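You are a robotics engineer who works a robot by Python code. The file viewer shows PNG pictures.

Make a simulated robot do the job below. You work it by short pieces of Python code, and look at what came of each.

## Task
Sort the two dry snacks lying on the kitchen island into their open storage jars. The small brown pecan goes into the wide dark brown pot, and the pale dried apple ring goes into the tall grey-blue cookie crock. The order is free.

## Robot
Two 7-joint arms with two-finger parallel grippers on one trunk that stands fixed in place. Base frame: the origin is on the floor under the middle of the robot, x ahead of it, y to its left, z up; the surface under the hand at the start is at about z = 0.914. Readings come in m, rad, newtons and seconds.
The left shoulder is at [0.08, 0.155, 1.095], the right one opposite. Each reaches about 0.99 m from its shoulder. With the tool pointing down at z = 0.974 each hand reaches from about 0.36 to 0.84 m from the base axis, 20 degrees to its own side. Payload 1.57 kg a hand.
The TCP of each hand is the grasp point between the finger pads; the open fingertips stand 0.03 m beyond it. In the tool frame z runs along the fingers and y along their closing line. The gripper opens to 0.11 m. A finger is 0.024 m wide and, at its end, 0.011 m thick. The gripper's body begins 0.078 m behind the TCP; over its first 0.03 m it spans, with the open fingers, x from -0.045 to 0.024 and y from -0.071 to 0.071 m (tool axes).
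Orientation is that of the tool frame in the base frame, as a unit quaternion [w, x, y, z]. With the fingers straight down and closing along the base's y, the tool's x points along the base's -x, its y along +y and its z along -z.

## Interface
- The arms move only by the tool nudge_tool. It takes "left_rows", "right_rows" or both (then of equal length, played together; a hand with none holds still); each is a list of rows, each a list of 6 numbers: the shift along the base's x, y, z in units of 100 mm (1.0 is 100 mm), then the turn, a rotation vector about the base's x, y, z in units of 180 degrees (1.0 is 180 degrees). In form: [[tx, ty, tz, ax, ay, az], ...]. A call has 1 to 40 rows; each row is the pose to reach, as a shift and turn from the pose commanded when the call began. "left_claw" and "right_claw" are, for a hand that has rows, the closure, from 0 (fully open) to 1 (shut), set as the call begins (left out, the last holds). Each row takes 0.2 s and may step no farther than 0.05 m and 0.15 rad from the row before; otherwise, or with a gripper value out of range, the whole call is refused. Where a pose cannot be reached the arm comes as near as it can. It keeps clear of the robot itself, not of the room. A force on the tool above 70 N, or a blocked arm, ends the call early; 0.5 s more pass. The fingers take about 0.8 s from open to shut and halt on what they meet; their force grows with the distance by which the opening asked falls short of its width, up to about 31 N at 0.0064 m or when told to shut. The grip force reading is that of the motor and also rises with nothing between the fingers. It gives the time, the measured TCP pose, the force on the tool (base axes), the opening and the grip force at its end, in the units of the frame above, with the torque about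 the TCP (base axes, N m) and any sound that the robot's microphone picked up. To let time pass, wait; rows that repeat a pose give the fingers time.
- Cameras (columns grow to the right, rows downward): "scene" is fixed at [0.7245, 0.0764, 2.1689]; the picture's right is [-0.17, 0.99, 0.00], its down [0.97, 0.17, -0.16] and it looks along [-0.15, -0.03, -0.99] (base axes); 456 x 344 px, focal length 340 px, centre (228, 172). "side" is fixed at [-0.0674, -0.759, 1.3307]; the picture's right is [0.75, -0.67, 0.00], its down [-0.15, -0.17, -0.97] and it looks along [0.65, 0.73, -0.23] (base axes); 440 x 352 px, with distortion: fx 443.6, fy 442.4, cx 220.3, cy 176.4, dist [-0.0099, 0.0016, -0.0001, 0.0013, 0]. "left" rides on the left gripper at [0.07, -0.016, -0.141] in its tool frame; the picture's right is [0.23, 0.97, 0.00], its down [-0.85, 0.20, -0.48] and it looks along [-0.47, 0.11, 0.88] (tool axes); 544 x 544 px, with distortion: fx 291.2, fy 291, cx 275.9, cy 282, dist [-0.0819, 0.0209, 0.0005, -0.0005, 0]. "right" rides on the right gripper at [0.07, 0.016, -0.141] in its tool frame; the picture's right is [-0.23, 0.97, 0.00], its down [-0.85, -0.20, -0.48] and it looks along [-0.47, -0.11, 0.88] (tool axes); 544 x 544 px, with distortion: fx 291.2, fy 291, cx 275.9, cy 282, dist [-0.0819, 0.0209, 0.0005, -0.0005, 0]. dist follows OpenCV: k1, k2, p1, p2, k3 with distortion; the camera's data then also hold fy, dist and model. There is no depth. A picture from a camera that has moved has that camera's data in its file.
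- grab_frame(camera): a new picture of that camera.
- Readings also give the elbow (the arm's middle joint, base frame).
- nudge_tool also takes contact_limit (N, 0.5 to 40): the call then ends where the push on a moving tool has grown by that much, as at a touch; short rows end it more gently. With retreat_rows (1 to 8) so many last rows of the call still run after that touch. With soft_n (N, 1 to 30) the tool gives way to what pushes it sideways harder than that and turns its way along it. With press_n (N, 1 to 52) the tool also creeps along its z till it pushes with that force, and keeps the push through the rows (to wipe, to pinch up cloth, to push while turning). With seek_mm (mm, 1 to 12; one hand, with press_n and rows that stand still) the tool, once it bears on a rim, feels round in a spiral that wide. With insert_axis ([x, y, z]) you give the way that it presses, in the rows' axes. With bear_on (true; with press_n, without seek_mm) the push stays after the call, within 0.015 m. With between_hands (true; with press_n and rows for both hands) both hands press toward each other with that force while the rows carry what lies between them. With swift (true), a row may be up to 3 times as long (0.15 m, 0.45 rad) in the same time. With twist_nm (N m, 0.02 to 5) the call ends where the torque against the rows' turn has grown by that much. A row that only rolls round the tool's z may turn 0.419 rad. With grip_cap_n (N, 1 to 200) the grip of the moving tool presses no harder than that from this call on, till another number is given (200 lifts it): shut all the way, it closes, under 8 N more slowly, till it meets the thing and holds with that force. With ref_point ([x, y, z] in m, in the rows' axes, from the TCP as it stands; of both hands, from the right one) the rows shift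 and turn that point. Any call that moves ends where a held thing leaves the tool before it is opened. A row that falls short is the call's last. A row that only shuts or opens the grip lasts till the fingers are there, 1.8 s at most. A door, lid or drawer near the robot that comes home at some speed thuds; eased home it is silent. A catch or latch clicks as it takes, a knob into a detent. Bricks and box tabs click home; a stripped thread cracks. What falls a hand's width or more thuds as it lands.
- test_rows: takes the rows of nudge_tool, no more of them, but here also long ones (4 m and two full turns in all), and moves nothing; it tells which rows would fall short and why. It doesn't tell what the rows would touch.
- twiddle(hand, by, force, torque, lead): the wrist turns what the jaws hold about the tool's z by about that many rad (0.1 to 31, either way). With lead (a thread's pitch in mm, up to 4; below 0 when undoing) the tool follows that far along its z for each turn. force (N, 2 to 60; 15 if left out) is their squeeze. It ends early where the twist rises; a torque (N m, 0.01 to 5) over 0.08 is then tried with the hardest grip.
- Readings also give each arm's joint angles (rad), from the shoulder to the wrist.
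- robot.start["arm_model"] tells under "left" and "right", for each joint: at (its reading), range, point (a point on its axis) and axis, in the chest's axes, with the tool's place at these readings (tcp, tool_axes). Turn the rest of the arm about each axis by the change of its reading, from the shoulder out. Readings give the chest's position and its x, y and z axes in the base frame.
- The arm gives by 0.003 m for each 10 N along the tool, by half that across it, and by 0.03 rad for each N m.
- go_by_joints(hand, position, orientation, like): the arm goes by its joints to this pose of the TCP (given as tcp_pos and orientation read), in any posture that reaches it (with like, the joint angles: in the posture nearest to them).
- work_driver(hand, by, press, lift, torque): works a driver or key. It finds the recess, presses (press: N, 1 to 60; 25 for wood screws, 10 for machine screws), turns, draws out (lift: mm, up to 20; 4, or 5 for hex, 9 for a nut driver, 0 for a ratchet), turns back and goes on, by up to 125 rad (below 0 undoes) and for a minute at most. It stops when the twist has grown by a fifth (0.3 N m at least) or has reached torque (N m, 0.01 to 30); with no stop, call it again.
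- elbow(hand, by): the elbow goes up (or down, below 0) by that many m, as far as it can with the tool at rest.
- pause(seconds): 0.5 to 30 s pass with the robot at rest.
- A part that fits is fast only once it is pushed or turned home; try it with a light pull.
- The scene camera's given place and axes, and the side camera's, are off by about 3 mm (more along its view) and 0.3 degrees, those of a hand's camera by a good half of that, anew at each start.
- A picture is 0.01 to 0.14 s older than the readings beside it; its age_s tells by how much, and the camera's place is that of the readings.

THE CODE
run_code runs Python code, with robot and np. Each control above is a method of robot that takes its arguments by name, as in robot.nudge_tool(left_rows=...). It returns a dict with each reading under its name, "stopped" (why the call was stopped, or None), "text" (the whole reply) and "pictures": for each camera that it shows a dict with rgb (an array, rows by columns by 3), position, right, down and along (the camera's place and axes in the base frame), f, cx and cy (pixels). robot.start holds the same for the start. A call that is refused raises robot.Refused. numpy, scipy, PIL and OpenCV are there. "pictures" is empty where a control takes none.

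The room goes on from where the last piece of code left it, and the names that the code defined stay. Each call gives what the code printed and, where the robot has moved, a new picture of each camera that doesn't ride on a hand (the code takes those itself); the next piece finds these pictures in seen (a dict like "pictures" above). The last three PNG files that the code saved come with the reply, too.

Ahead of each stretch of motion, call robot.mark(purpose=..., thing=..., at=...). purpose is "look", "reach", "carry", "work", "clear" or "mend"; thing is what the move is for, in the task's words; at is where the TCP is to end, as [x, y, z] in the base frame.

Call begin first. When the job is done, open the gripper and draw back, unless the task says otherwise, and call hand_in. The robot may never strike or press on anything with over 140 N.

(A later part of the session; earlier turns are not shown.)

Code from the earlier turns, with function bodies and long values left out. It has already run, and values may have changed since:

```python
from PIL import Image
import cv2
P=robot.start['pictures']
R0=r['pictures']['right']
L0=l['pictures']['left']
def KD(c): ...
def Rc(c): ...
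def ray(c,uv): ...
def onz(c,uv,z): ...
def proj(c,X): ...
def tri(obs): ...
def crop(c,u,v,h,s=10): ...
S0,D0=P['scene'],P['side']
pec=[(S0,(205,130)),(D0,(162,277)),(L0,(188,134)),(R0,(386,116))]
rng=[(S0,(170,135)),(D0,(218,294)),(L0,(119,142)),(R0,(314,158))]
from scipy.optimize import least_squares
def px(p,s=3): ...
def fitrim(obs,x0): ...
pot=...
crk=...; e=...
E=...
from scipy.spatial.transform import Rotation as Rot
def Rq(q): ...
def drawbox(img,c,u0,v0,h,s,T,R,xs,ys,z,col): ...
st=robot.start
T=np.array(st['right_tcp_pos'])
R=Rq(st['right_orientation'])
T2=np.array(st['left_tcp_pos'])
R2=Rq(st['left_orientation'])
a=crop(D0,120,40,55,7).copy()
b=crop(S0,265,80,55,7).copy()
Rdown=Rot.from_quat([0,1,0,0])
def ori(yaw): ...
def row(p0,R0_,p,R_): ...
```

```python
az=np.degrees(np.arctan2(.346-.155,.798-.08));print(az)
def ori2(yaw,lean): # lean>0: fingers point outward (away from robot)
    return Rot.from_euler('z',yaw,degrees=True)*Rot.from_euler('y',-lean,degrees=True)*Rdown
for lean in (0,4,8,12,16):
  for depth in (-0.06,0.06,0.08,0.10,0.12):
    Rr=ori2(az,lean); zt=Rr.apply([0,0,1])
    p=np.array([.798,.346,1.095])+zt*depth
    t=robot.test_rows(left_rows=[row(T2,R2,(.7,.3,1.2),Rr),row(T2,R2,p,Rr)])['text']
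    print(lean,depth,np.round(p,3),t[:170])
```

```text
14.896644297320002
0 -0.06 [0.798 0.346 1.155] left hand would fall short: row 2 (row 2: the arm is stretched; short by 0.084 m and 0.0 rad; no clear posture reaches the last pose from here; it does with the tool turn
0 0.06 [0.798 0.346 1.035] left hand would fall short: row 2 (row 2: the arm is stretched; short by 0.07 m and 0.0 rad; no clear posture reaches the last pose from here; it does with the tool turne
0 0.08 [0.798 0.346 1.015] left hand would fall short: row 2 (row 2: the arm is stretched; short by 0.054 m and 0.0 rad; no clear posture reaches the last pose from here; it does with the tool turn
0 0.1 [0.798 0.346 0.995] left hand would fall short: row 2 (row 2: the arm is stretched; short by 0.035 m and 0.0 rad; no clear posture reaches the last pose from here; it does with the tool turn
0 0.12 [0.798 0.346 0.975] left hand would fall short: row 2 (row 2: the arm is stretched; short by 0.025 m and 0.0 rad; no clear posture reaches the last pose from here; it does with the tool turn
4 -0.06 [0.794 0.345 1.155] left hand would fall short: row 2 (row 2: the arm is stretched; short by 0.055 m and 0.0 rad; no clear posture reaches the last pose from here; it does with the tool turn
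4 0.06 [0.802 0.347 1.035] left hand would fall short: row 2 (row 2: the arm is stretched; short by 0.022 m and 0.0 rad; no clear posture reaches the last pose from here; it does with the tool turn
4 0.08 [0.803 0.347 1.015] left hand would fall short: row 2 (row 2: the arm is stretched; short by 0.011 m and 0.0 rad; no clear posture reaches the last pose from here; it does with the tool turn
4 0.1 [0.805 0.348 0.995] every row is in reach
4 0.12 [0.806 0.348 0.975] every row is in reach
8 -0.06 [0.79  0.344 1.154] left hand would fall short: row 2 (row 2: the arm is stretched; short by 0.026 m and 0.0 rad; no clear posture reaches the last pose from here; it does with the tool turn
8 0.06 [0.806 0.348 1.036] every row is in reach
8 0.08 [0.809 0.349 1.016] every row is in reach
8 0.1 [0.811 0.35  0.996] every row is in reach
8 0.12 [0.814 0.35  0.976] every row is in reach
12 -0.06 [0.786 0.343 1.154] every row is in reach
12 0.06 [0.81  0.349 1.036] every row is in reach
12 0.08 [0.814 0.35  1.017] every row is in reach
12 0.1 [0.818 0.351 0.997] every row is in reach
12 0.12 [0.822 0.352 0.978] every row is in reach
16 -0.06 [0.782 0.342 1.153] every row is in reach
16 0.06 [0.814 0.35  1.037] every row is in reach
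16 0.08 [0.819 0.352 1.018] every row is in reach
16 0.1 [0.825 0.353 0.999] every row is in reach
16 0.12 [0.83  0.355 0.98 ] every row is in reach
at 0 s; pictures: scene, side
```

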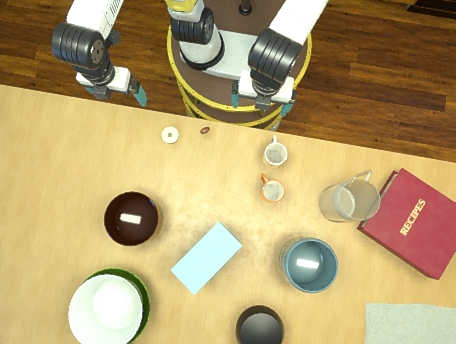

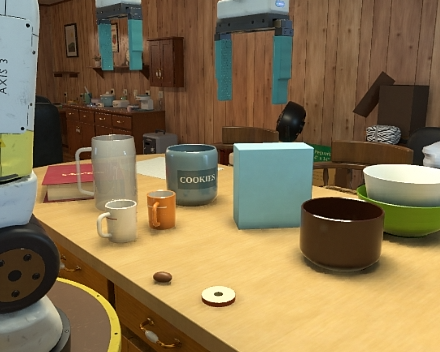

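```python
from scipy.interpolate import PchipInterpolator
from scipy.spatial.transform import Slerp
cmd={'right':[T.copy(),R],'left':[T2.copy(),R2]}
def path(hand,wps,vmax=0.042,wmax=0.12,nmin=3):
    p0,R0_=cmd[hand]
    ps=np.array([p0]+[w[0] for w in wps],float);Rs=Rot.concatenate([R0_]+[w[1] for w in wps])
    seg=[max(np.linalg.norm(ps[i+1]-ps[i])/vmax,(Rs[i+1]*Rs[i].inv()).magnitude()/wmax,1e-3) for i in range(len(wps))]
    s=np.r_[0,np.cumsum(seg)];f=PchipInterpolator(s,ps);g=Slerp(s,Rs)
    n=max(nmin,int(np.ceil(s[-1])))
    while True:
        w=np.array([min(1,(i+1)/2.5,(n-i)/3.) for i in range(n)]);u=np.minimum(np.cumsum(w)/w.sum()*s[-1],s[-1])
        Pp=np.vstack([p0,f(u)]);Rr=g(np.r_[0,u])
        if np.linalg.norm(np.diff(Pp,axis=0),axis=1).max()<=vmax*1.1 and (Rr[1:]*Rr[:-1].inv()).magnitude().max()<=wmax*1.1: break
        n+=1
    return [[float(x) for x in row(p0,R0_,Pp[i],Rr[i])] for i in range(1,n+1)],Pp,Rr
def show(r,hand):
    print(r['stopped'],r['time_s'],{k:r[k] for k in r if k.startswith(hand)})
def move(hand,wps,claw=None,vmax=0.042,wmax=0.12,nmin=3,**kw):
    rows,Pp,Rr=path(hand,wps,vmax,wmax,nmin)
    t=robot.test_rows(**{hand+'_rows':rows})['text']
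    if 'every row is in reach' not in t: raise RuntimeError(t)
    a={hand+'_rows':rows}
    if claw is not None: a[hand+'_claw']=claw
    r=robot.nudge_tool(**a,**kw)
    if r['stopped'] is None: cmd[hand]=[Pp[-1],Rr[-1]]
    else: cmd[hand]=[np.array(r[hand+'_tcp_pos']),Rq(r[hand+'_orientation'])]
    show(r,hand);return r
def grip(hand,claw,n=1,**kw):
    r=robot.nudge_tool(**{hand+'_rows':[[0]*6]*n,hand+'_claw':claw},**kw);show(r,hand);return r
robot.mark(purpose='reach',thing='small brown pecan',at=[0.393,-0.067,0.947])
r=move('right',[((0.402,-0.105,1.11),ori(-40)),((0.393,-0.067,1.0),ori(-52))],claw=0.55)
print(r['text'])
R1=robot.grab_frame(camera='right')['pictures']['right']
Image.fromarray(R1['rgb']).resize((1088,1088),Image.BICUBIC).save('r1.png')
print(proj(R1,[0.393,-0.067,0.925]))
```

```text
None 3.2 {'right_tcp_pos': [0.3914, -0.0692, 0.9999], 'right_orientation': [0.001, 0.436, 0.9, -0.001], 'right_force': [-0.1, 0.7, 1.0], 'right_ft_torque': [-0.03, 0.0, 0.05], 'right_gripper_width': 0.0494, 'right_grip_force': 0.1, 'right_joint angles': [-0.086, 0.124, 0.269, 2.363, -0.276, 0.735, 1.468], 'right_elbow': [0.1651, -0.2009, 1.4767], "right joints allow a turn about the tool's z of": [1.571, -5.585]}
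time_s: 3.2
left_tcp_pos: [0.4202, 0.1065, 1.3641]
left_orientation: [-0.001, 0.0, 1.0, 0.001]
left_force: [0.1, 0.0, 0.6]
left_ft_torque: [-0.01, 0.01, -0.01]
left_gripper_width: 0.1101
left_grip_force: 0.1
left_joint angles: [-0.265, -0.026, 0.099, 1.4, -0.152, 1.822, 0.332]
left_elbow: [0.1073, 0.2048, 1.4834]
right_tcp_pos: [0.3914, -0.0692, 0.9999]
right_orientation: [0.001, 0.436, 0.9, -0.001]
right_force: [-0.1, 0.7, 1.0]
right_ft_torque: [-0.03, 0.0, 0.05]
right_gripper_width: 0.0494
right_grip_force: 0.1
right_joint angles: [-0.086, 0.124, 0.269, 2.363, -0.276, 0.735, 1.468]
right_elbow: [0.1651, -0.2009, 1.4767]
right joints allow a turn about the tool's z of: [1.571, -5.585]
chest position: [0.0825, -0.0008, 1.0945]
chest axes: [[1.0, 0.0, -0.0022], [0.0, 1.0, -0.0001], [0.0022, 0.0001, 1.0]]
[[279.00485731 229.21517986]]
at 3 s; pictures: scene, side, r1.png
```

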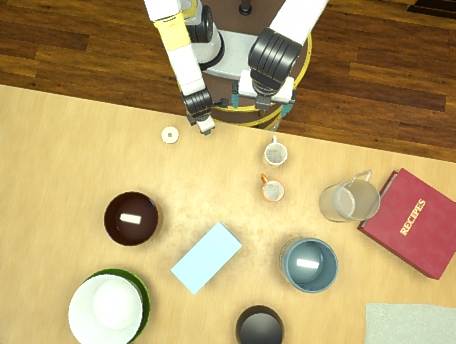

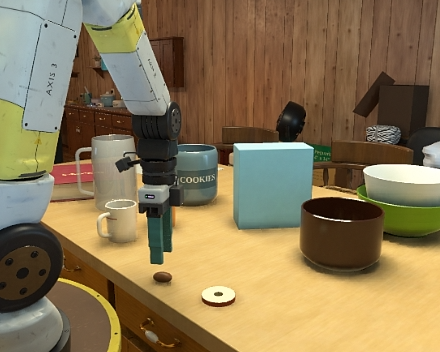

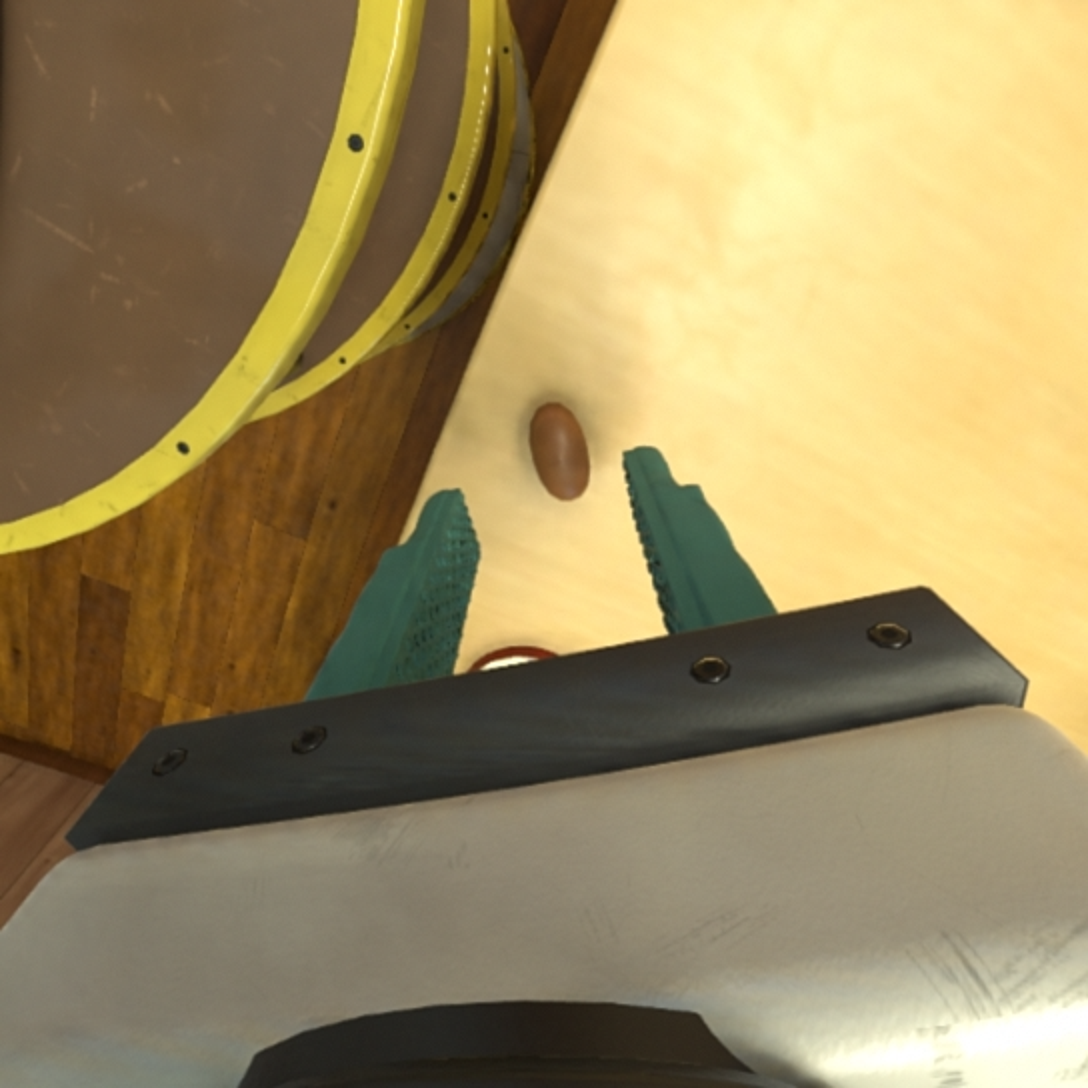

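```python
uv=px((560,451),2)
print(onz(R1,uv,0.925), tri([(R1,uv),(D0,(162.1,276.6))]), tri([(R1,uv),(R0,(385.8,115.9))]))
E=onz(R1,px([(550,403),(570,499),(532,457),(588,445)],2),0.925);print(E,np.degrees(np.arctan2(*(E[1]-E[0])[1::-1])),np.linalg.norm(E[2]-E[3]))
Tn=np.array(r['right_tcp_pos']);Rn=Rq(r['right_orientation'])
print(proj(R1,Tn+Rn.apply([[.012,-.0247,.03],[-.012,-.0247,.03],[.012,.0247,.03],[-.012,.0247,.03]]))*2+.5)
D1=seen['side']
a=crop(D1,155,210,80,7).copy()
for p in [(0.07,0.016,-0.141),(0,0,0),(0,0,-.078),(0,0,-.108),(0,0,-.141),(0,-.03,.03)]:
    q=(proj(D1,Tn+Rn.apply(p))[0]-[75,130]+.5)*7;cv2.circle(a,(int(q[0]),int(q[1])),3,(255,0,0),-1)
Image.fromarray(a).save('d1.png')
```

```text
[ 0.3921655 -0.0638814  0.925    ] (array([ 0.39320599, -0.06427432,  0.92593269]), [array([1. , 1.4]), array([-0.6,  0.2])]) (array([ 0.39281934, -0.06502002,  0.92089578]), [array([0.1, 0. ]), array([-0., -0.])])
[[ 0.38088386 -0.04879419  0.925     ]
 [ 0.40432424 -0.08011497  0.925     ]
 [ 0.38340495 -0.07065027  0.925     ]
 [ 0.40083652 -0.0571597   0.925     ]] -53.188919660504574 0.022042121329909466
[[467.0142932  489.76387844]
 [488.11439391 555.4663489 ]
 [621.48103123 455.41685502]
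 [634.41683989 524.89159549]]
at 3 s; pictures: d1.png
```

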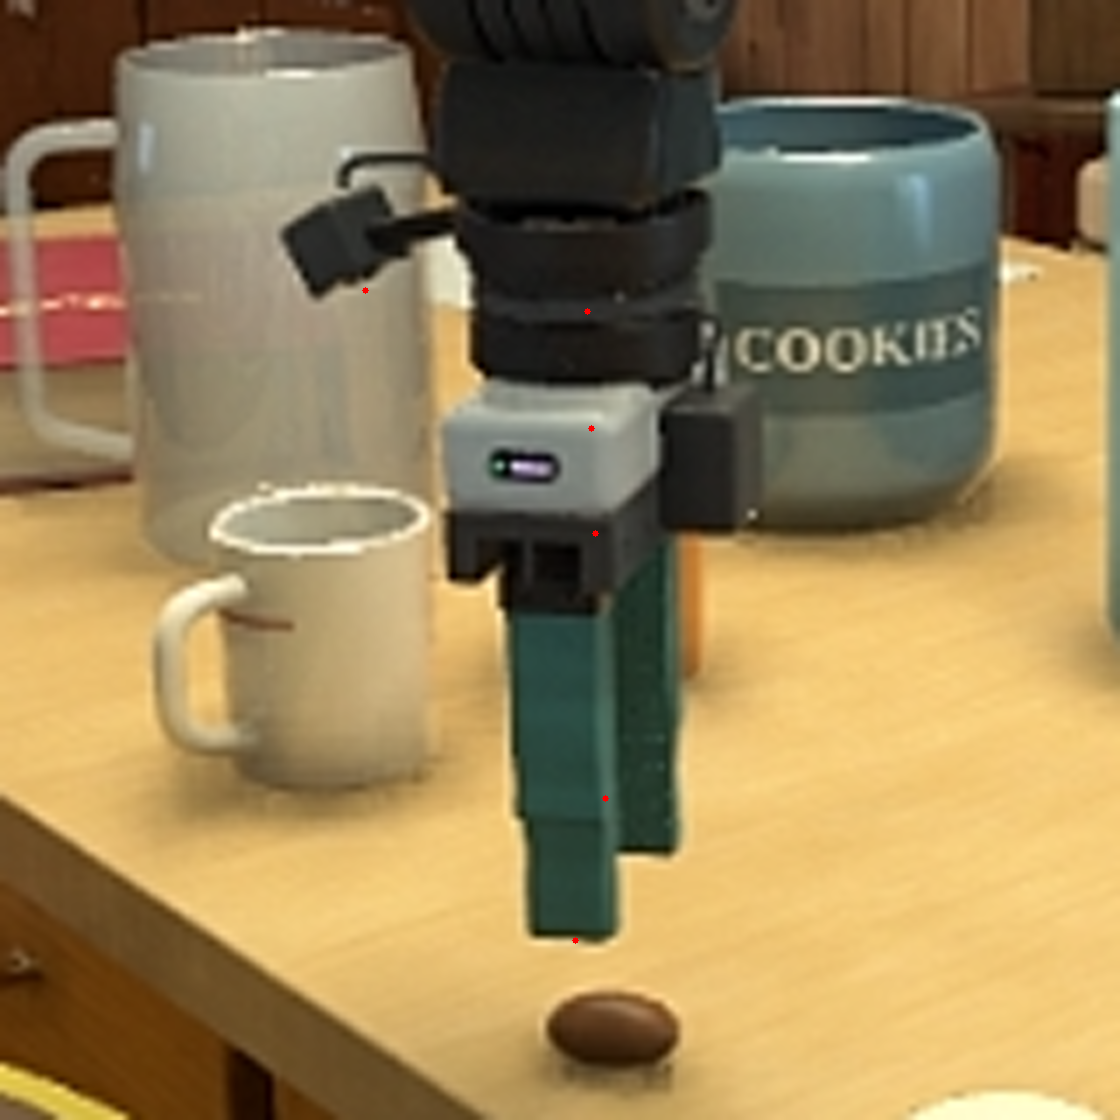

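```python
robot.mark(purpose='reach',thing='small brown pecan',at=[0.3927,-0.0645,0.948])
r=move('right',[((0.3942,-0.0628,0.948),ori(-52))],vmax=0.018)
if r['stopped'] is None and abs(r['right_force'][2])<5:
    r=grip('right',1.0,n=1,grip_cap_n=12)
R2_=robot.grab_frame(camera='right')['pictures']['right']
Image.fromarray(R2_['rgb']).resize((1088,1088),Image.BICUBIC).save('r1.png')
```

```text
None 4.3 {'right_tcp_pos': [0.3946, -0.0641, 0.9487], 'right_orientation': [0.001, 0.44, 0.898, 0.0], 'right_force': [0.1, -0.1, -0.3], 'right_ft_torque': [-0.06, -0.01, 0.0], 'right_gripper_width': 0.0494, 'right_grip_force': 0.0, 'right_joint angles': [-0.122, 0.248, 0.225, 2.414, -0.389, 0.572, 1.592], 'right_elbow': [0.209, -0.1884, 1.4659], "right joints allow a turn about the tool's z of": [2.618, -5.411]}
None 6.5 {'right_tcp_pos': [0.3939, -0.0624, 0.9494], 'right_orientation': [0.001, 0.44, 0.898, 0.0], 'right_force': [0.3, -0.2, -0.4], 'right_mean force': [0.03, -0.11, 0.14], 'right_ft_torque': [0.0, 0.01, 0.01], 'right_gripper_width': 0.0208, 'right_grip_force': 11.4, 'right_joint angles': [-0.122, 0.246, 0.225, 2.412, -0.387, 0.576, 1.588], 'right_elbow': [0.209, -0.1884, 1.4659], "right joints allow a turn about the tool's z of": [2.618, -5.411]}
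at 6 s; pictures: scene, side, r1.png
```

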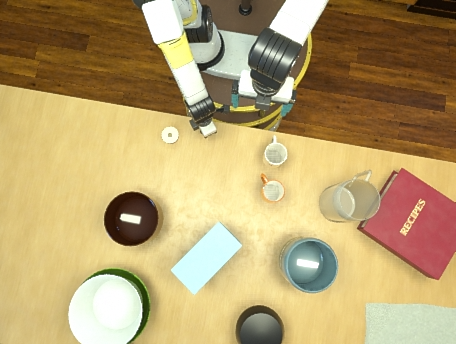

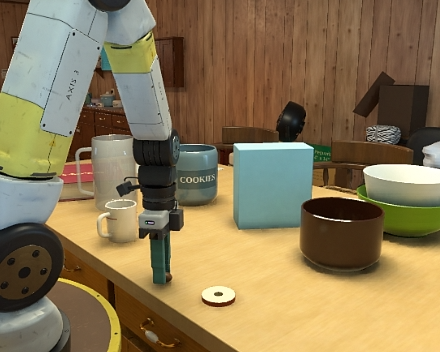

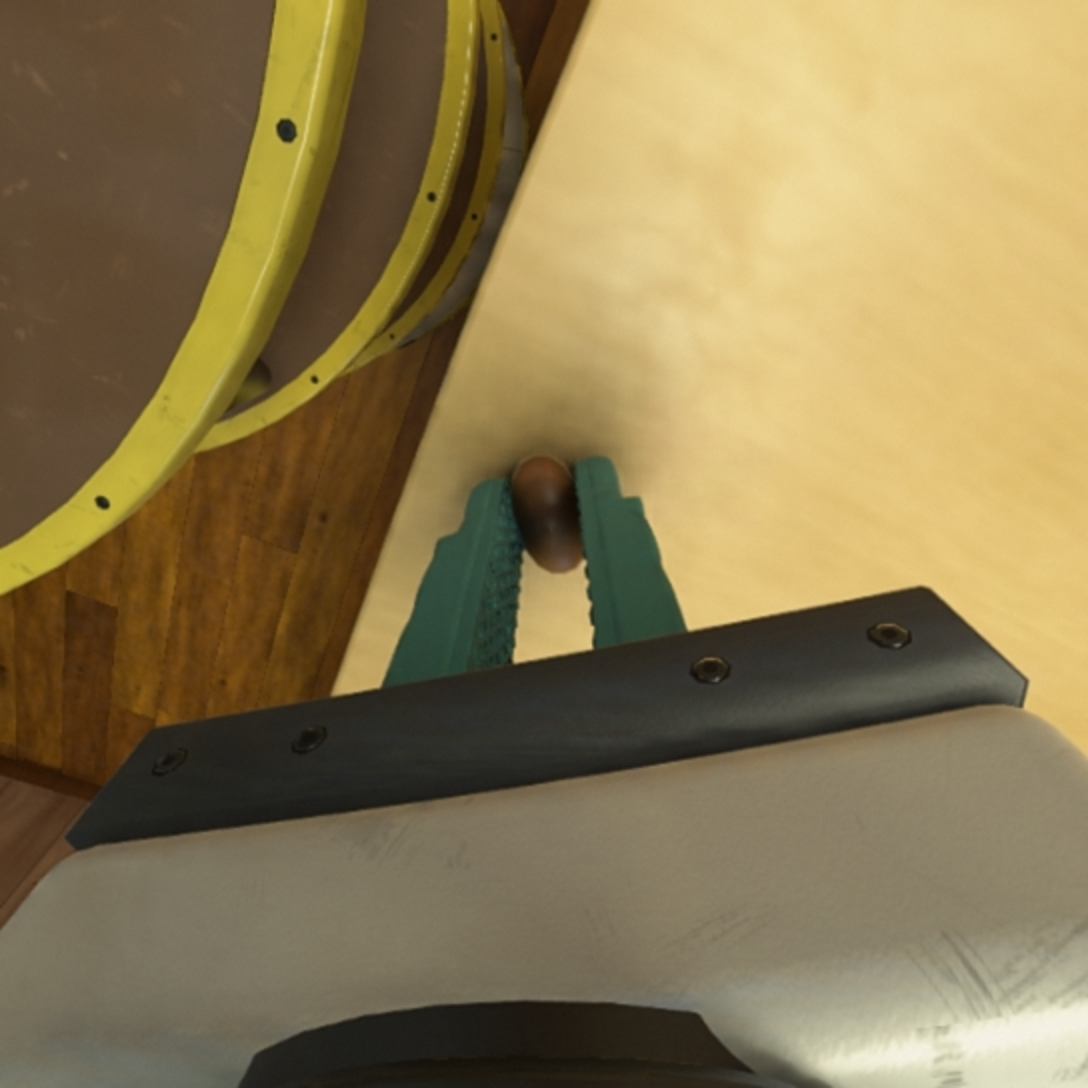

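```python
robot.mark(purpose='carry',thing='small brown pecan',at=[0.7546,-0.241,0.962])
r=move('right',[((0.405,-0.07,1.03),ori(-52)),((0.54,-0.165,1.11),ori(-45)),((0.69,-0.23,1.115),ori(-37)),((0.7546,-0.241,1.085),ori(-35))])
R3=robot.grab_frame(camera='right')['pictures']['right']
def circ(c,im,cx,cy,z,rad,s=2,col=(0,255,0),off=(0,0)):
    t=np.linspace(0,2*np.pi,60);q=(proj(c,np.c_[cx+rad*np.cos(t),cy+rad*np.sin(t),np.full_like(t,z)])-off+.5)*s-.5
    for p in q: cv2.circle(im,(int(round(p[0])),int(round(p[1]))),2,col,-1)
im=cv2.resize(R3['rgb'],None,fx=2,fy=2,interpolation=cv2.INTER_CUBIC);circ(R3,im,*pot)
Image.fromarray(im).save('r1.png')
```

```text
None 10.6 {'right_tcp_pos': [0.7535, -0.2409, 1.0848], 'right_orientation': [-0.001, 0.299, 0.954, 0.001], 'right_force': [0.5, 0.2, -0.3], 'right_ft_torque': [-0.01, 0.0, -0.02], 'right_gripper_width': 0.0208, 'right_grip_force': 11.4, 'right_joint angles': [0.131, 0.859, 0.161, 0.775, -0.279, 1.51, 0.597], 'right_elbow': [0.4001, -0.2257, 1.3155], "right joints allow a turn about the tool's z of": [2.618, -3.84]}
at 11 s; pictures: scene, side, r1.png
```

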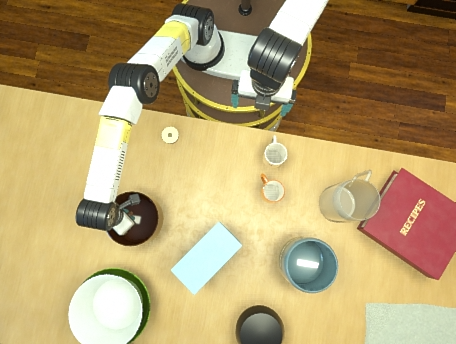

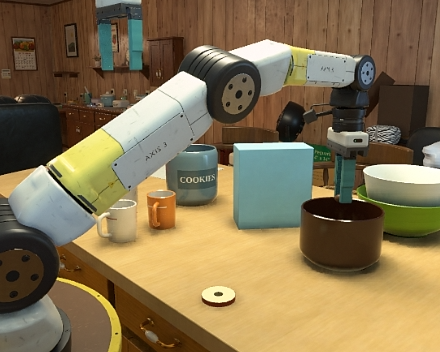

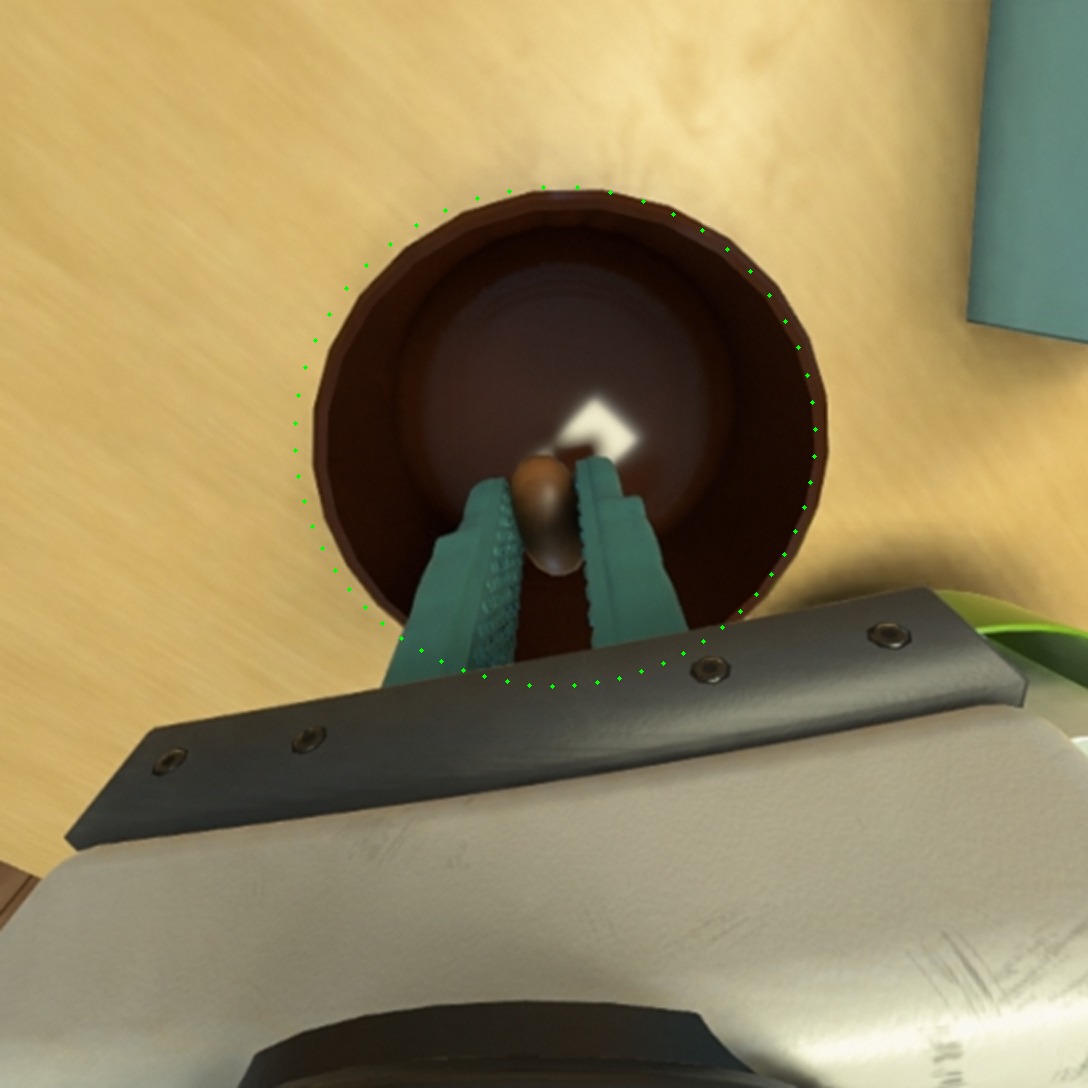

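```python
robot.mark(purpose='carry',thing='small brown pecan',at=[0.758,-0.238,0.957])
r=move('right',[((0.758,-0.238,0.974),ori(-35))],vmax=0.03)
if r['stopped'] is None:
    r=move('right',[((0.758,-0.238,0.952),ori(-35))],vmax=0.004,contact_limit=2.5)
print(r['text'][:300])
R3=robot.grab_frame(camera='right')['pictures']['right']
Image.fromarray(R3['rgb']).resize((1088,1088),Image.BICUBIC).save('r1.png')
```

```text
None 12.2 {'right_tcp_pos': [0.7566, -0.2383, 0.9749], 'right_orientation': [-0.001, 0.299, 0.954, 0.001], 'right_force': [0.1, -0.3, 0.2], 'right_ft_torque': [0.02, -0.01, 0.02], 'right_gripper_width': 0.0208, 'right_grip_force': 11.8, 'right_joint angles': [0.155, 0.915, 0.138, 0.979, -0.281, 1.25, 0.627], 'right_elbow': [0.4089, -0.2342, 1.2951], "right joints allow a turn about the tool's z of": [2.618, -3.84]}
stopped in row 7 (right hand): the force on the tool changed by as much as was asked; the commanded pose now lies on the row's line, as far along as the tool got 14.3 {'right_tcp_pos': [0.7572, -0.2396, 0.9545], 'right_orientation': [-0.001, 0.299, 0.954, 0.001], 'right_force': [0.0, -0.6, 0.6], 'right_ft_torque': [-0.02, 0.0, -0.02], 'right_gripper_width': 0.0208, 'right_grip_force': 11.9, 'right_joint angles': [0.159, 0.934, 0.133, 1.002, -0.283, 1.21, 0.628], 'right_elbow': [0.4119, -0.2331, 1.2873], "right joints allow a turn about the tool's z of": [2.793, -3.84]}
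time_s: 14.3
left_tcp_pos: [0.4204, 0.106, 1.3641]
left_orientation: [-0.001, 0.0, 1.0, 0.001]
left_force: [0.6, 0.0, -0.3]
left_ft_torque: [-0.01, 0.0, -0.04]
left_gripper_width: 0.1101
left_grip_force: 0.1
left_joint angles: [-0.267, -0.028, 0.099, 1.401, -0.152, 1.822, 0.332]
left_elbow: [0.1042,
at 14 s; pictures: scene, side, r1.png
```

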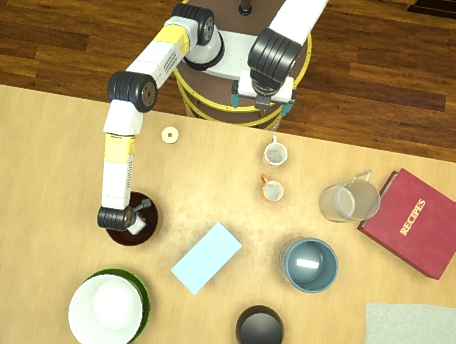

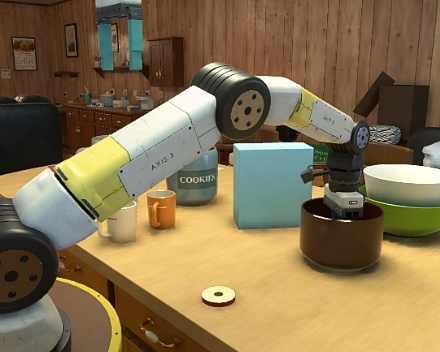

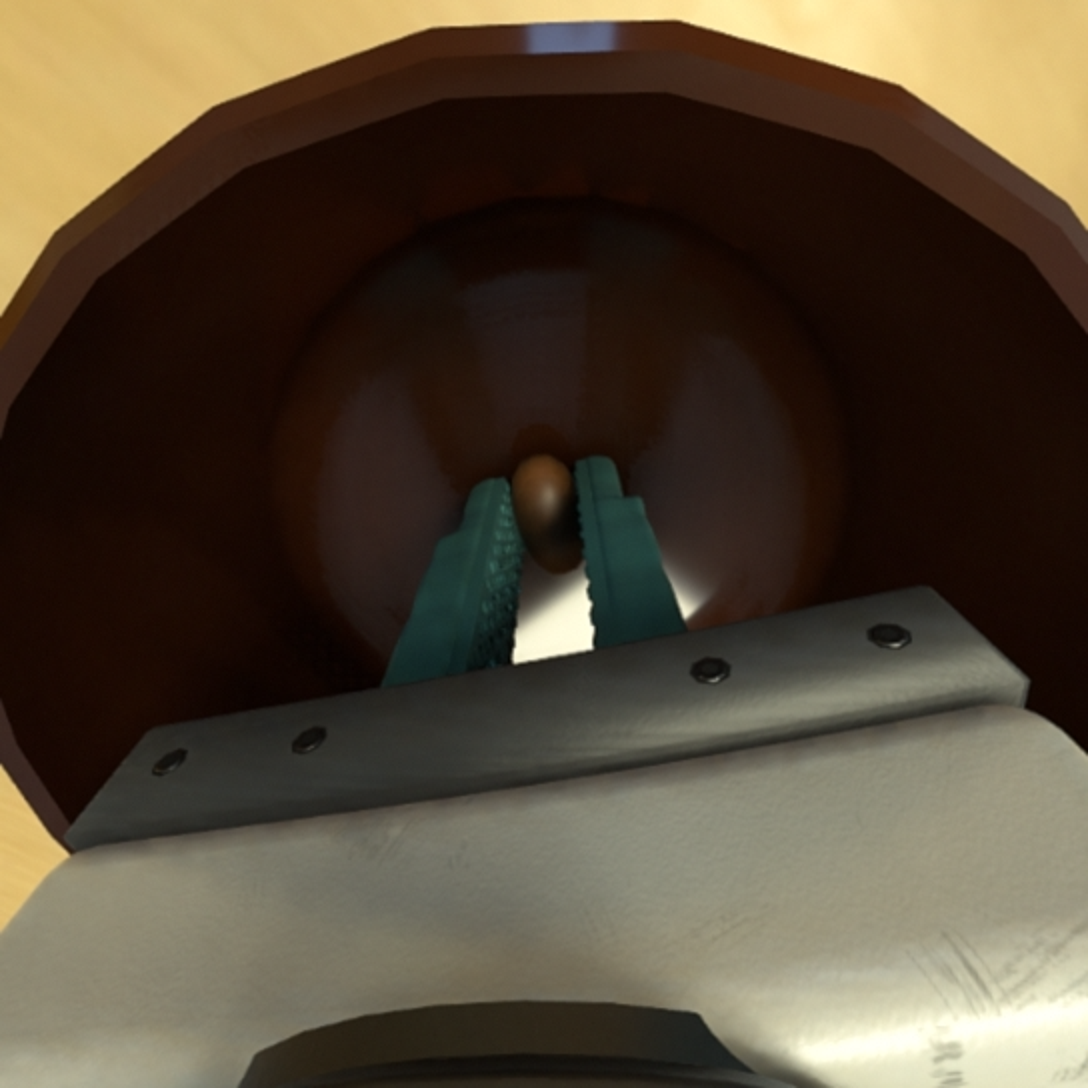

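```python
robot.mark(purpose='clear',thing='small brown pecan',at=[0.60,-0.44,1.2])
r=grip('right',0.55)
r=move('right',[((0.756,-0.240,1.05),ori(-35)),((0.74,-0.255,1.115),ori(-35)),((0.60,-0.44,1.2),ori(-30))])
for yw in (-60,-45,-30,0):
  print(yw,robot.test_rows(left_rows=[row(T2,R2,p,o) for p,o in [((.433,-.193,1.03),ori(yw)),((.433,-.193,.945),ori(yw)),((.45,-.18,1.1),ori(yw)),((.786,.343,1.154),ori2(15,13))]])['text'])
S1=robot.grab_frame(camera='scene')['pictures']['scene']
Image.fromarray(np.hstack([crop(S0,131,218,50,7),crop(S1,131,218,50,7)])).save('c2.png')
```

```text
None 15.0 {'right_tcp_pos': [0.7575, -0.24, 0.9545], 'right_orientation': [-0.002, 0.299, 0.954, 0.0], 'right_force': [0.7, -1.0, 0.4], 'right_mean force': [0.07, 0.01, 0.0], 'right_ft_torque': [0.0, -0.01, -0.01], 'right_gripper_width': 0.0496, 'right_grip_force': 0.1, 'right_joint angles': [0.159, 0.935, 0.133, 0.997, -0.283, 1.213, 0.627], 'right_elbow': [0.4148, -0.2357, 1.2851], "right joints allow a turn about the tool's z of": [2.793, -3.84]}
None 18.1 {'right_tcp_pos': [0.5989, -0.4409, 1.1988], 'right_orientation': [0.002, 0.261, 0.965, -0.001], 'right_force': [0.1, 0.3, 0.7], 'right_ft_torque': [-0.01, 0.0, 0.0], 'right_gripper_width': 0.0496, 'right_grip_force': 0.0, 'right_joint angles': [0.473, 0.483, 0.103, 1.026, -0.197, 1.566, 0.138], 'right_elbow': [0.2775, -0.2998, 1.4066], "right joints allow a turn about the tool's z of": [3.142, -3.316]}
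-60 every row is in reach
-45 every row is in reach
-30 every row is in reach
0 every row is in reach
at 18 s; pictures: scene, side, c2.png
```

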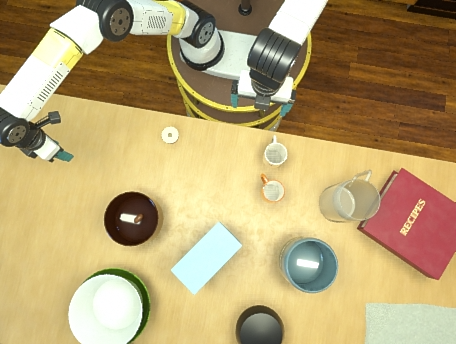

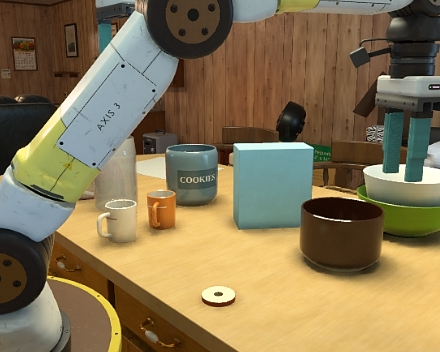

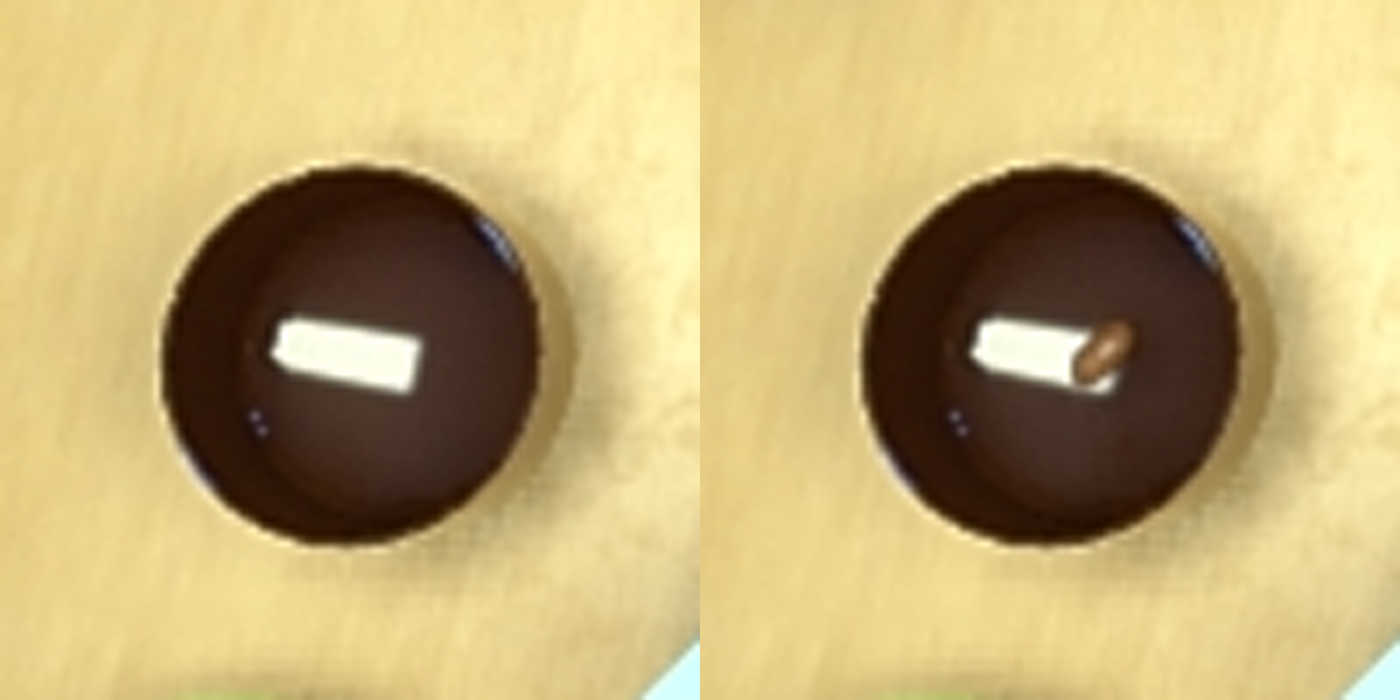

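```python
robot.mark(purpose='reach',thing='pale dried apple ring',at=[0.433,-0.192,0.945])
r=move('left',[((0.432,-0.155,1.11),ori(-25)),((0.433,-0.192,0.995),ori(-30))],claw=0.16)
L1=robot.grab_frame(camera='left')['pictures']['left']
im=cv2.resize(L1['rgb'],None,fx=2,fy=2,interpolation=cv2.INTER_CUBIC);circ(L1,im,0.433,-0.192,0.924,0.032,col=(255,0,0))
Image.fromarray(im).save('l1.png')
Tn=np.array(r['left_tcp_pos']);Rn=Rq(r['left_orientation']);w=r['left_gripper_width']/2
print(proj(L1,Tn+Rn.apply([[.012,-w,.03],[-.012,-w,.03],[.012,w,.03],[-.012,w,.03]]))*2+.5)
D1=robot.grab_frame(camera='side')['pictures']['side']
a=crop(D1,218,265,50,10).copy()
for p in [[.012,-w,.03],[-.012,-w,.03],[.012,w,.03],[-.012,w,.03]]:
    q=(proj(D1,Tn+Rn.apply(p))[0]-[168,215]+.5)*10;cv2.circle(a,(int(q[0]),int(q[1])),3,(255,0,0),-1)
Image.fromarray(a).save('d1.png')
```

```text
None 22.1 {'left_tcp_pos': [0.4322, -0.1926, 0.9958], 'left_orientation': [-0.001, 0.257, 0.966, -0.002], 'left_force': [0.7, 0.1, -0.1], 'left_ft_torque': [0.01, -0.02, 0.03], 'left_gripper_width': 0.0919, 'left_grip_force': 0.0, 'left_joint angles': [-0.585, 0.565, 0.293, 1.838, -0.332, 0.904, 0.548], 'left_elbow': [0.2716, 0.0635, 1.4238], "left joints allow a turn about the tool's z of": [4.189, -3.316]}
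[[418.46466806 436.68976828]
 [408.90135543 508.47451229]
 [708.17472752 502.45290546]
 [683.07443212 566.93359866]]
at 22 s; pictures: scene, side, l1.png, d1.png
```

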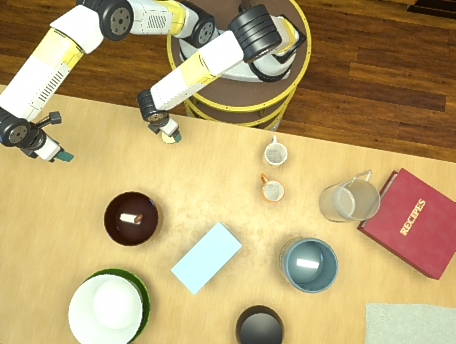

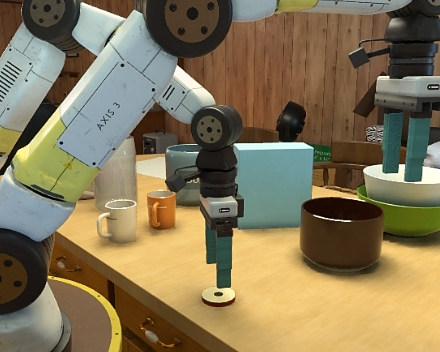

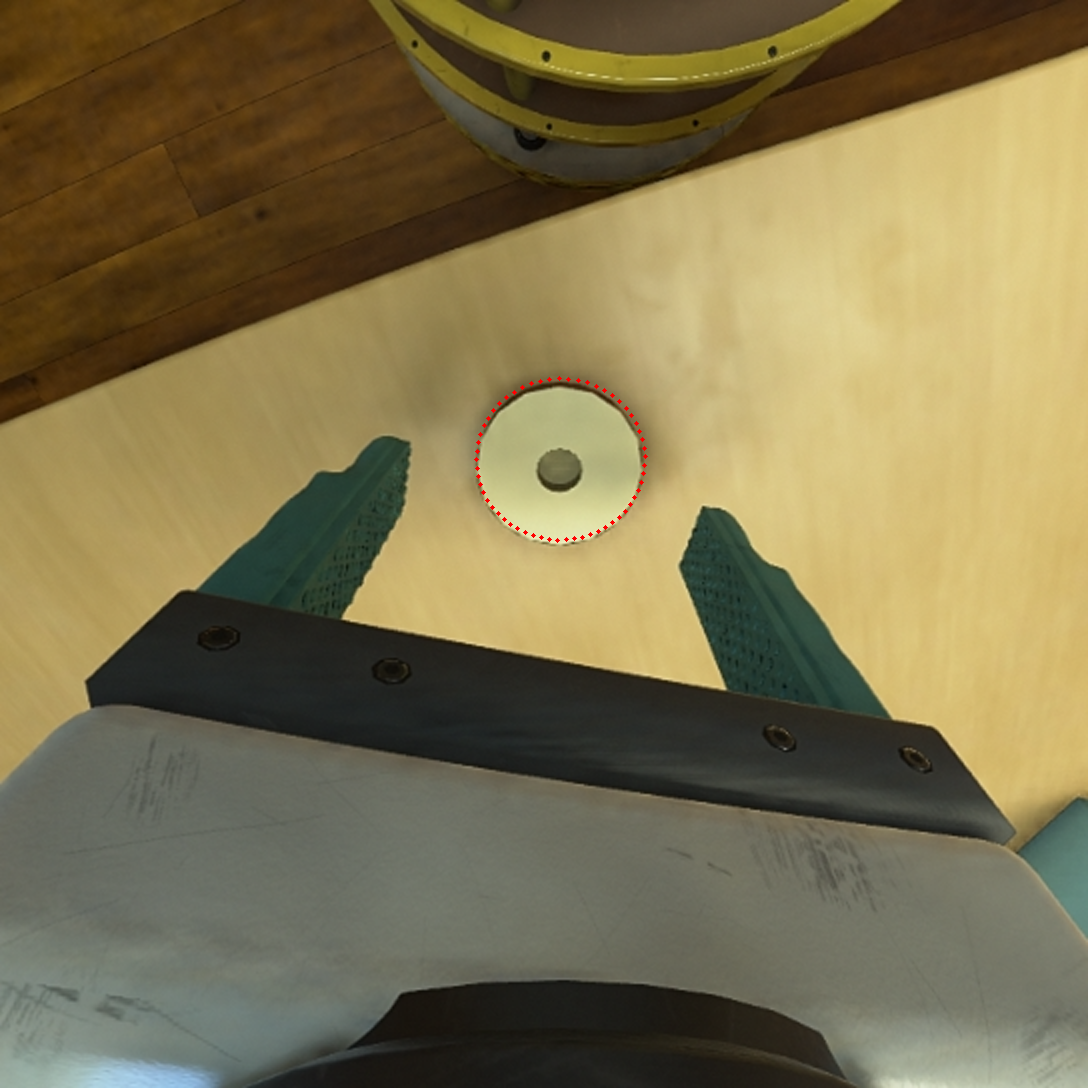

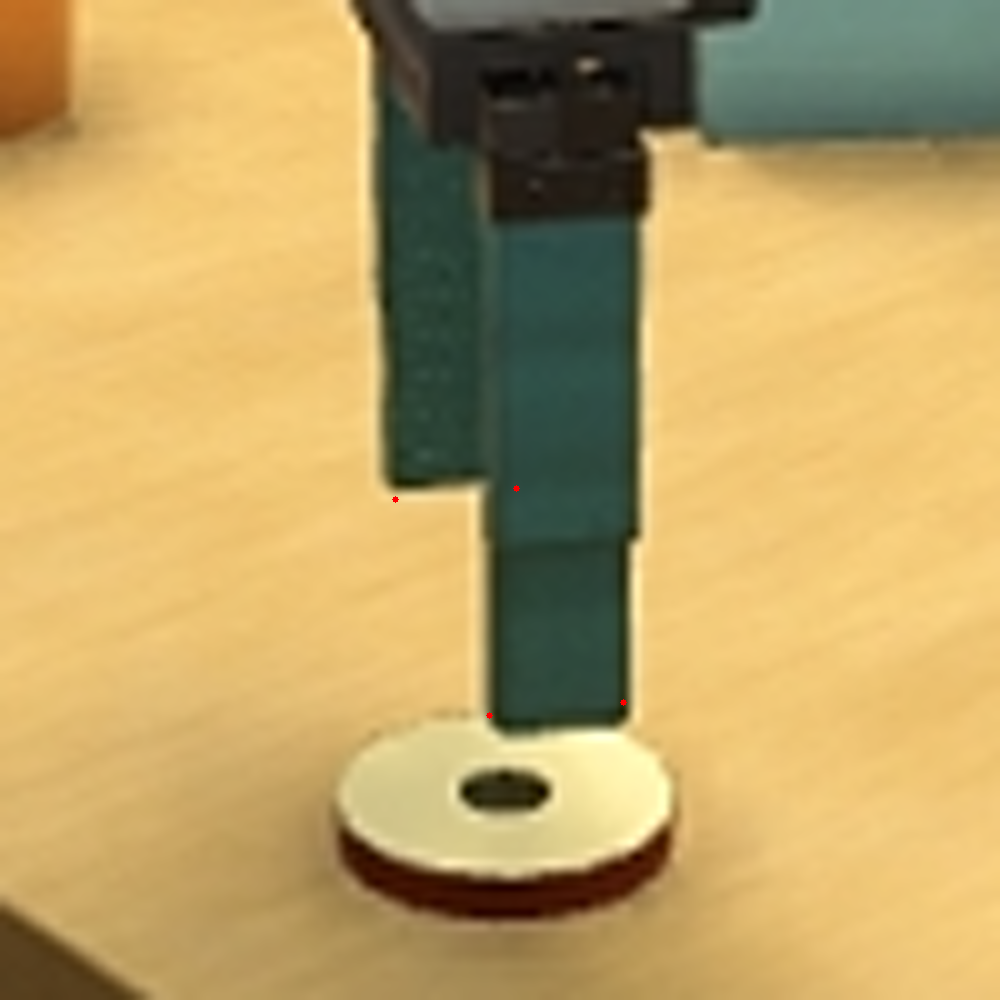

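```python
robot.mark(purpose='reach',thing='pale dried apple ring',at=[0.4338,-0.1924,0.9455])
r=move('left',[((0.4340,-0.1924,0.9450),ori(-30))],vmax=0.015)
if r['stopped'] is None and abs(r['left_force'][2])<5 and r['left_tcp_pos'][2]<0.9472:
    r=grip('left',1.0,n=1,grip_cap_n=11)
L2=robot.grab_frame(camera='left')['pictures']['left']
Image.fromarray(L2['rgb']).resize((1088,1088),Image.BICUBIC).save('l1.png')
D1=robot.grab_frame(camera='side')['pictures']['side']
Image.fromarray(crop(D1,218,280,40,10)).save('d1.png')
```

```text
None 23.4 {'left_tcp_pos': [0.432, -0.1944, 0.9526], 'left_orientation': [0.004, 0.257, 0.967, 0.005], 'left_force': [-2.1, -0.6, 15.3], 'left_ft_torque': [0.68, -0.5, 0.1], 'left_gripper_width': 0.0919, 'left_grip_force': 0.1, 'left_joint angles': [-0.611, 0.634, 0.255, 1.868, -0.377, 0.81, 0.59], 'left_elbow': [0.2904, 0.0461, 1.4097], "left joints allow a turn about the tool's z of": [4.189, -3.316]}
at 24 s; pictures: scene, side, l1.png, d1.png
```

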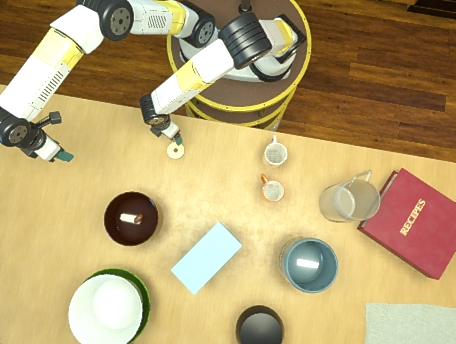

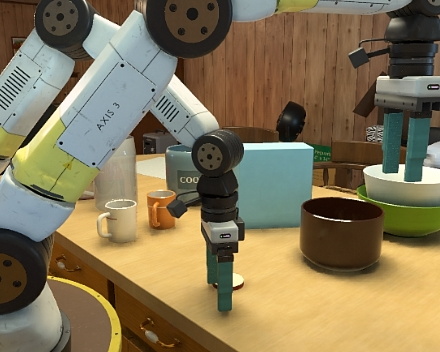

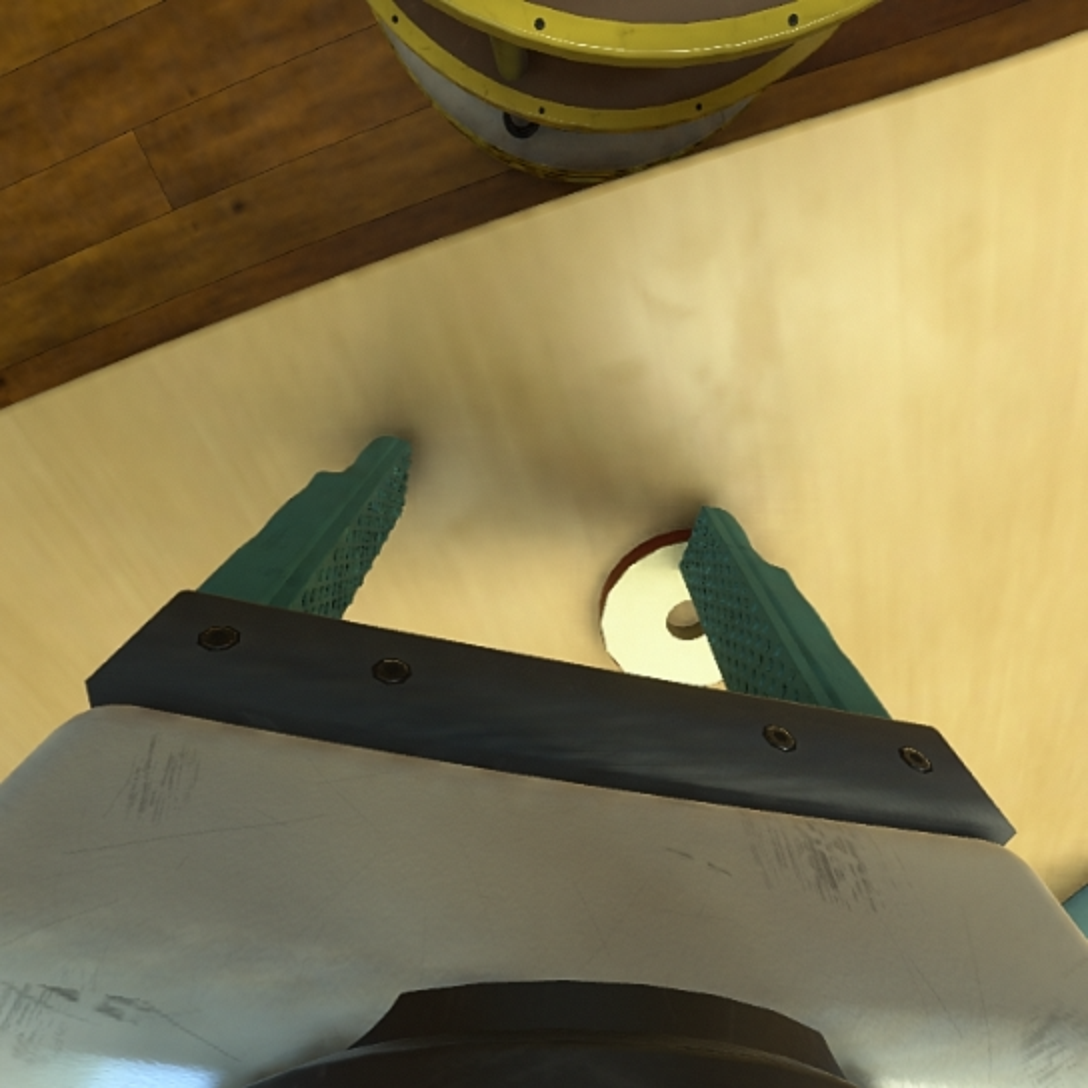

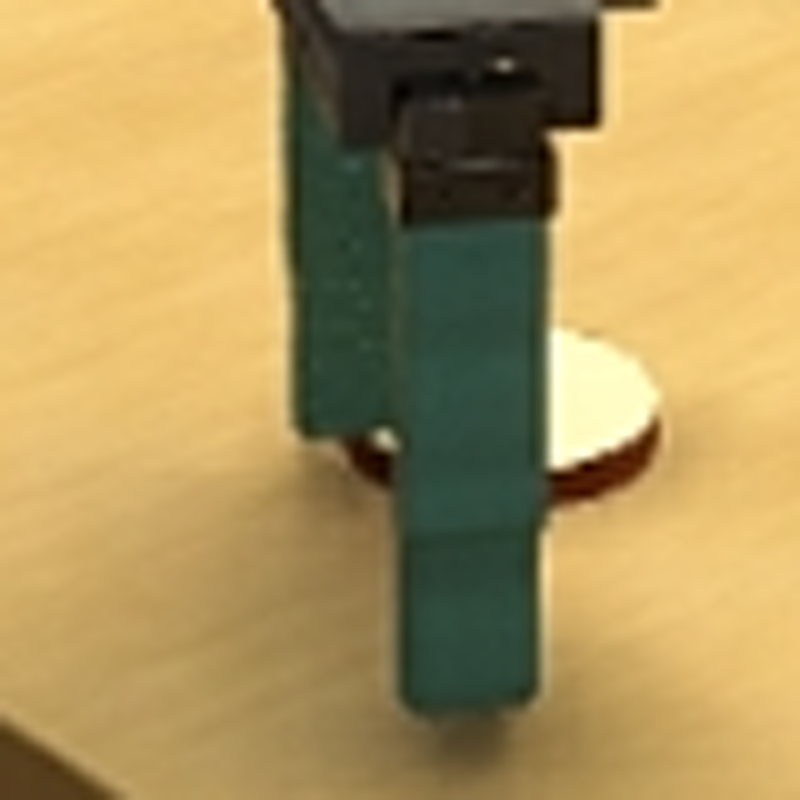

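```python
S2=seen['scene']
pts=px([(605,612),(612,590),(628,568),(652,551),(680,543),(607,645),(622,668),(720,684)],2)
E=onz(L2,pts,0.923)
f=least_squares(lambda p:np.linalg.norm(E[:,:2]-p,axis=1)-0.0315,[0.48,-0.17]);print(f.x,f.fun)
print(onz(L2,px((688,619),2),0.923), 'before',onz(L1,px((560,470),2),0.923))
Image.fromarray(crop(S2,176,148,20,16)).save('c1.png')
print(onz(S2,(175.7,150.3),0.923),onz(S0,(169.6,134.6),0.923))
```

```text
[ 0.49024617 -0.15976471] [-0.00036225  0.0001566   0.00073199  0.00094861  0.00033222 -0.00016401
  0.00012581  0.00181783]
[ 0.48935727 -0.16061239  0.923     ] before [ 0.43558624 -0.19284257  0.923     ]
[ 0.48407462 -0.16419928  0.923     ] [ 0.42860583 -0.19867873  0.923     ]
at 24 s; pictures: c1.png
```

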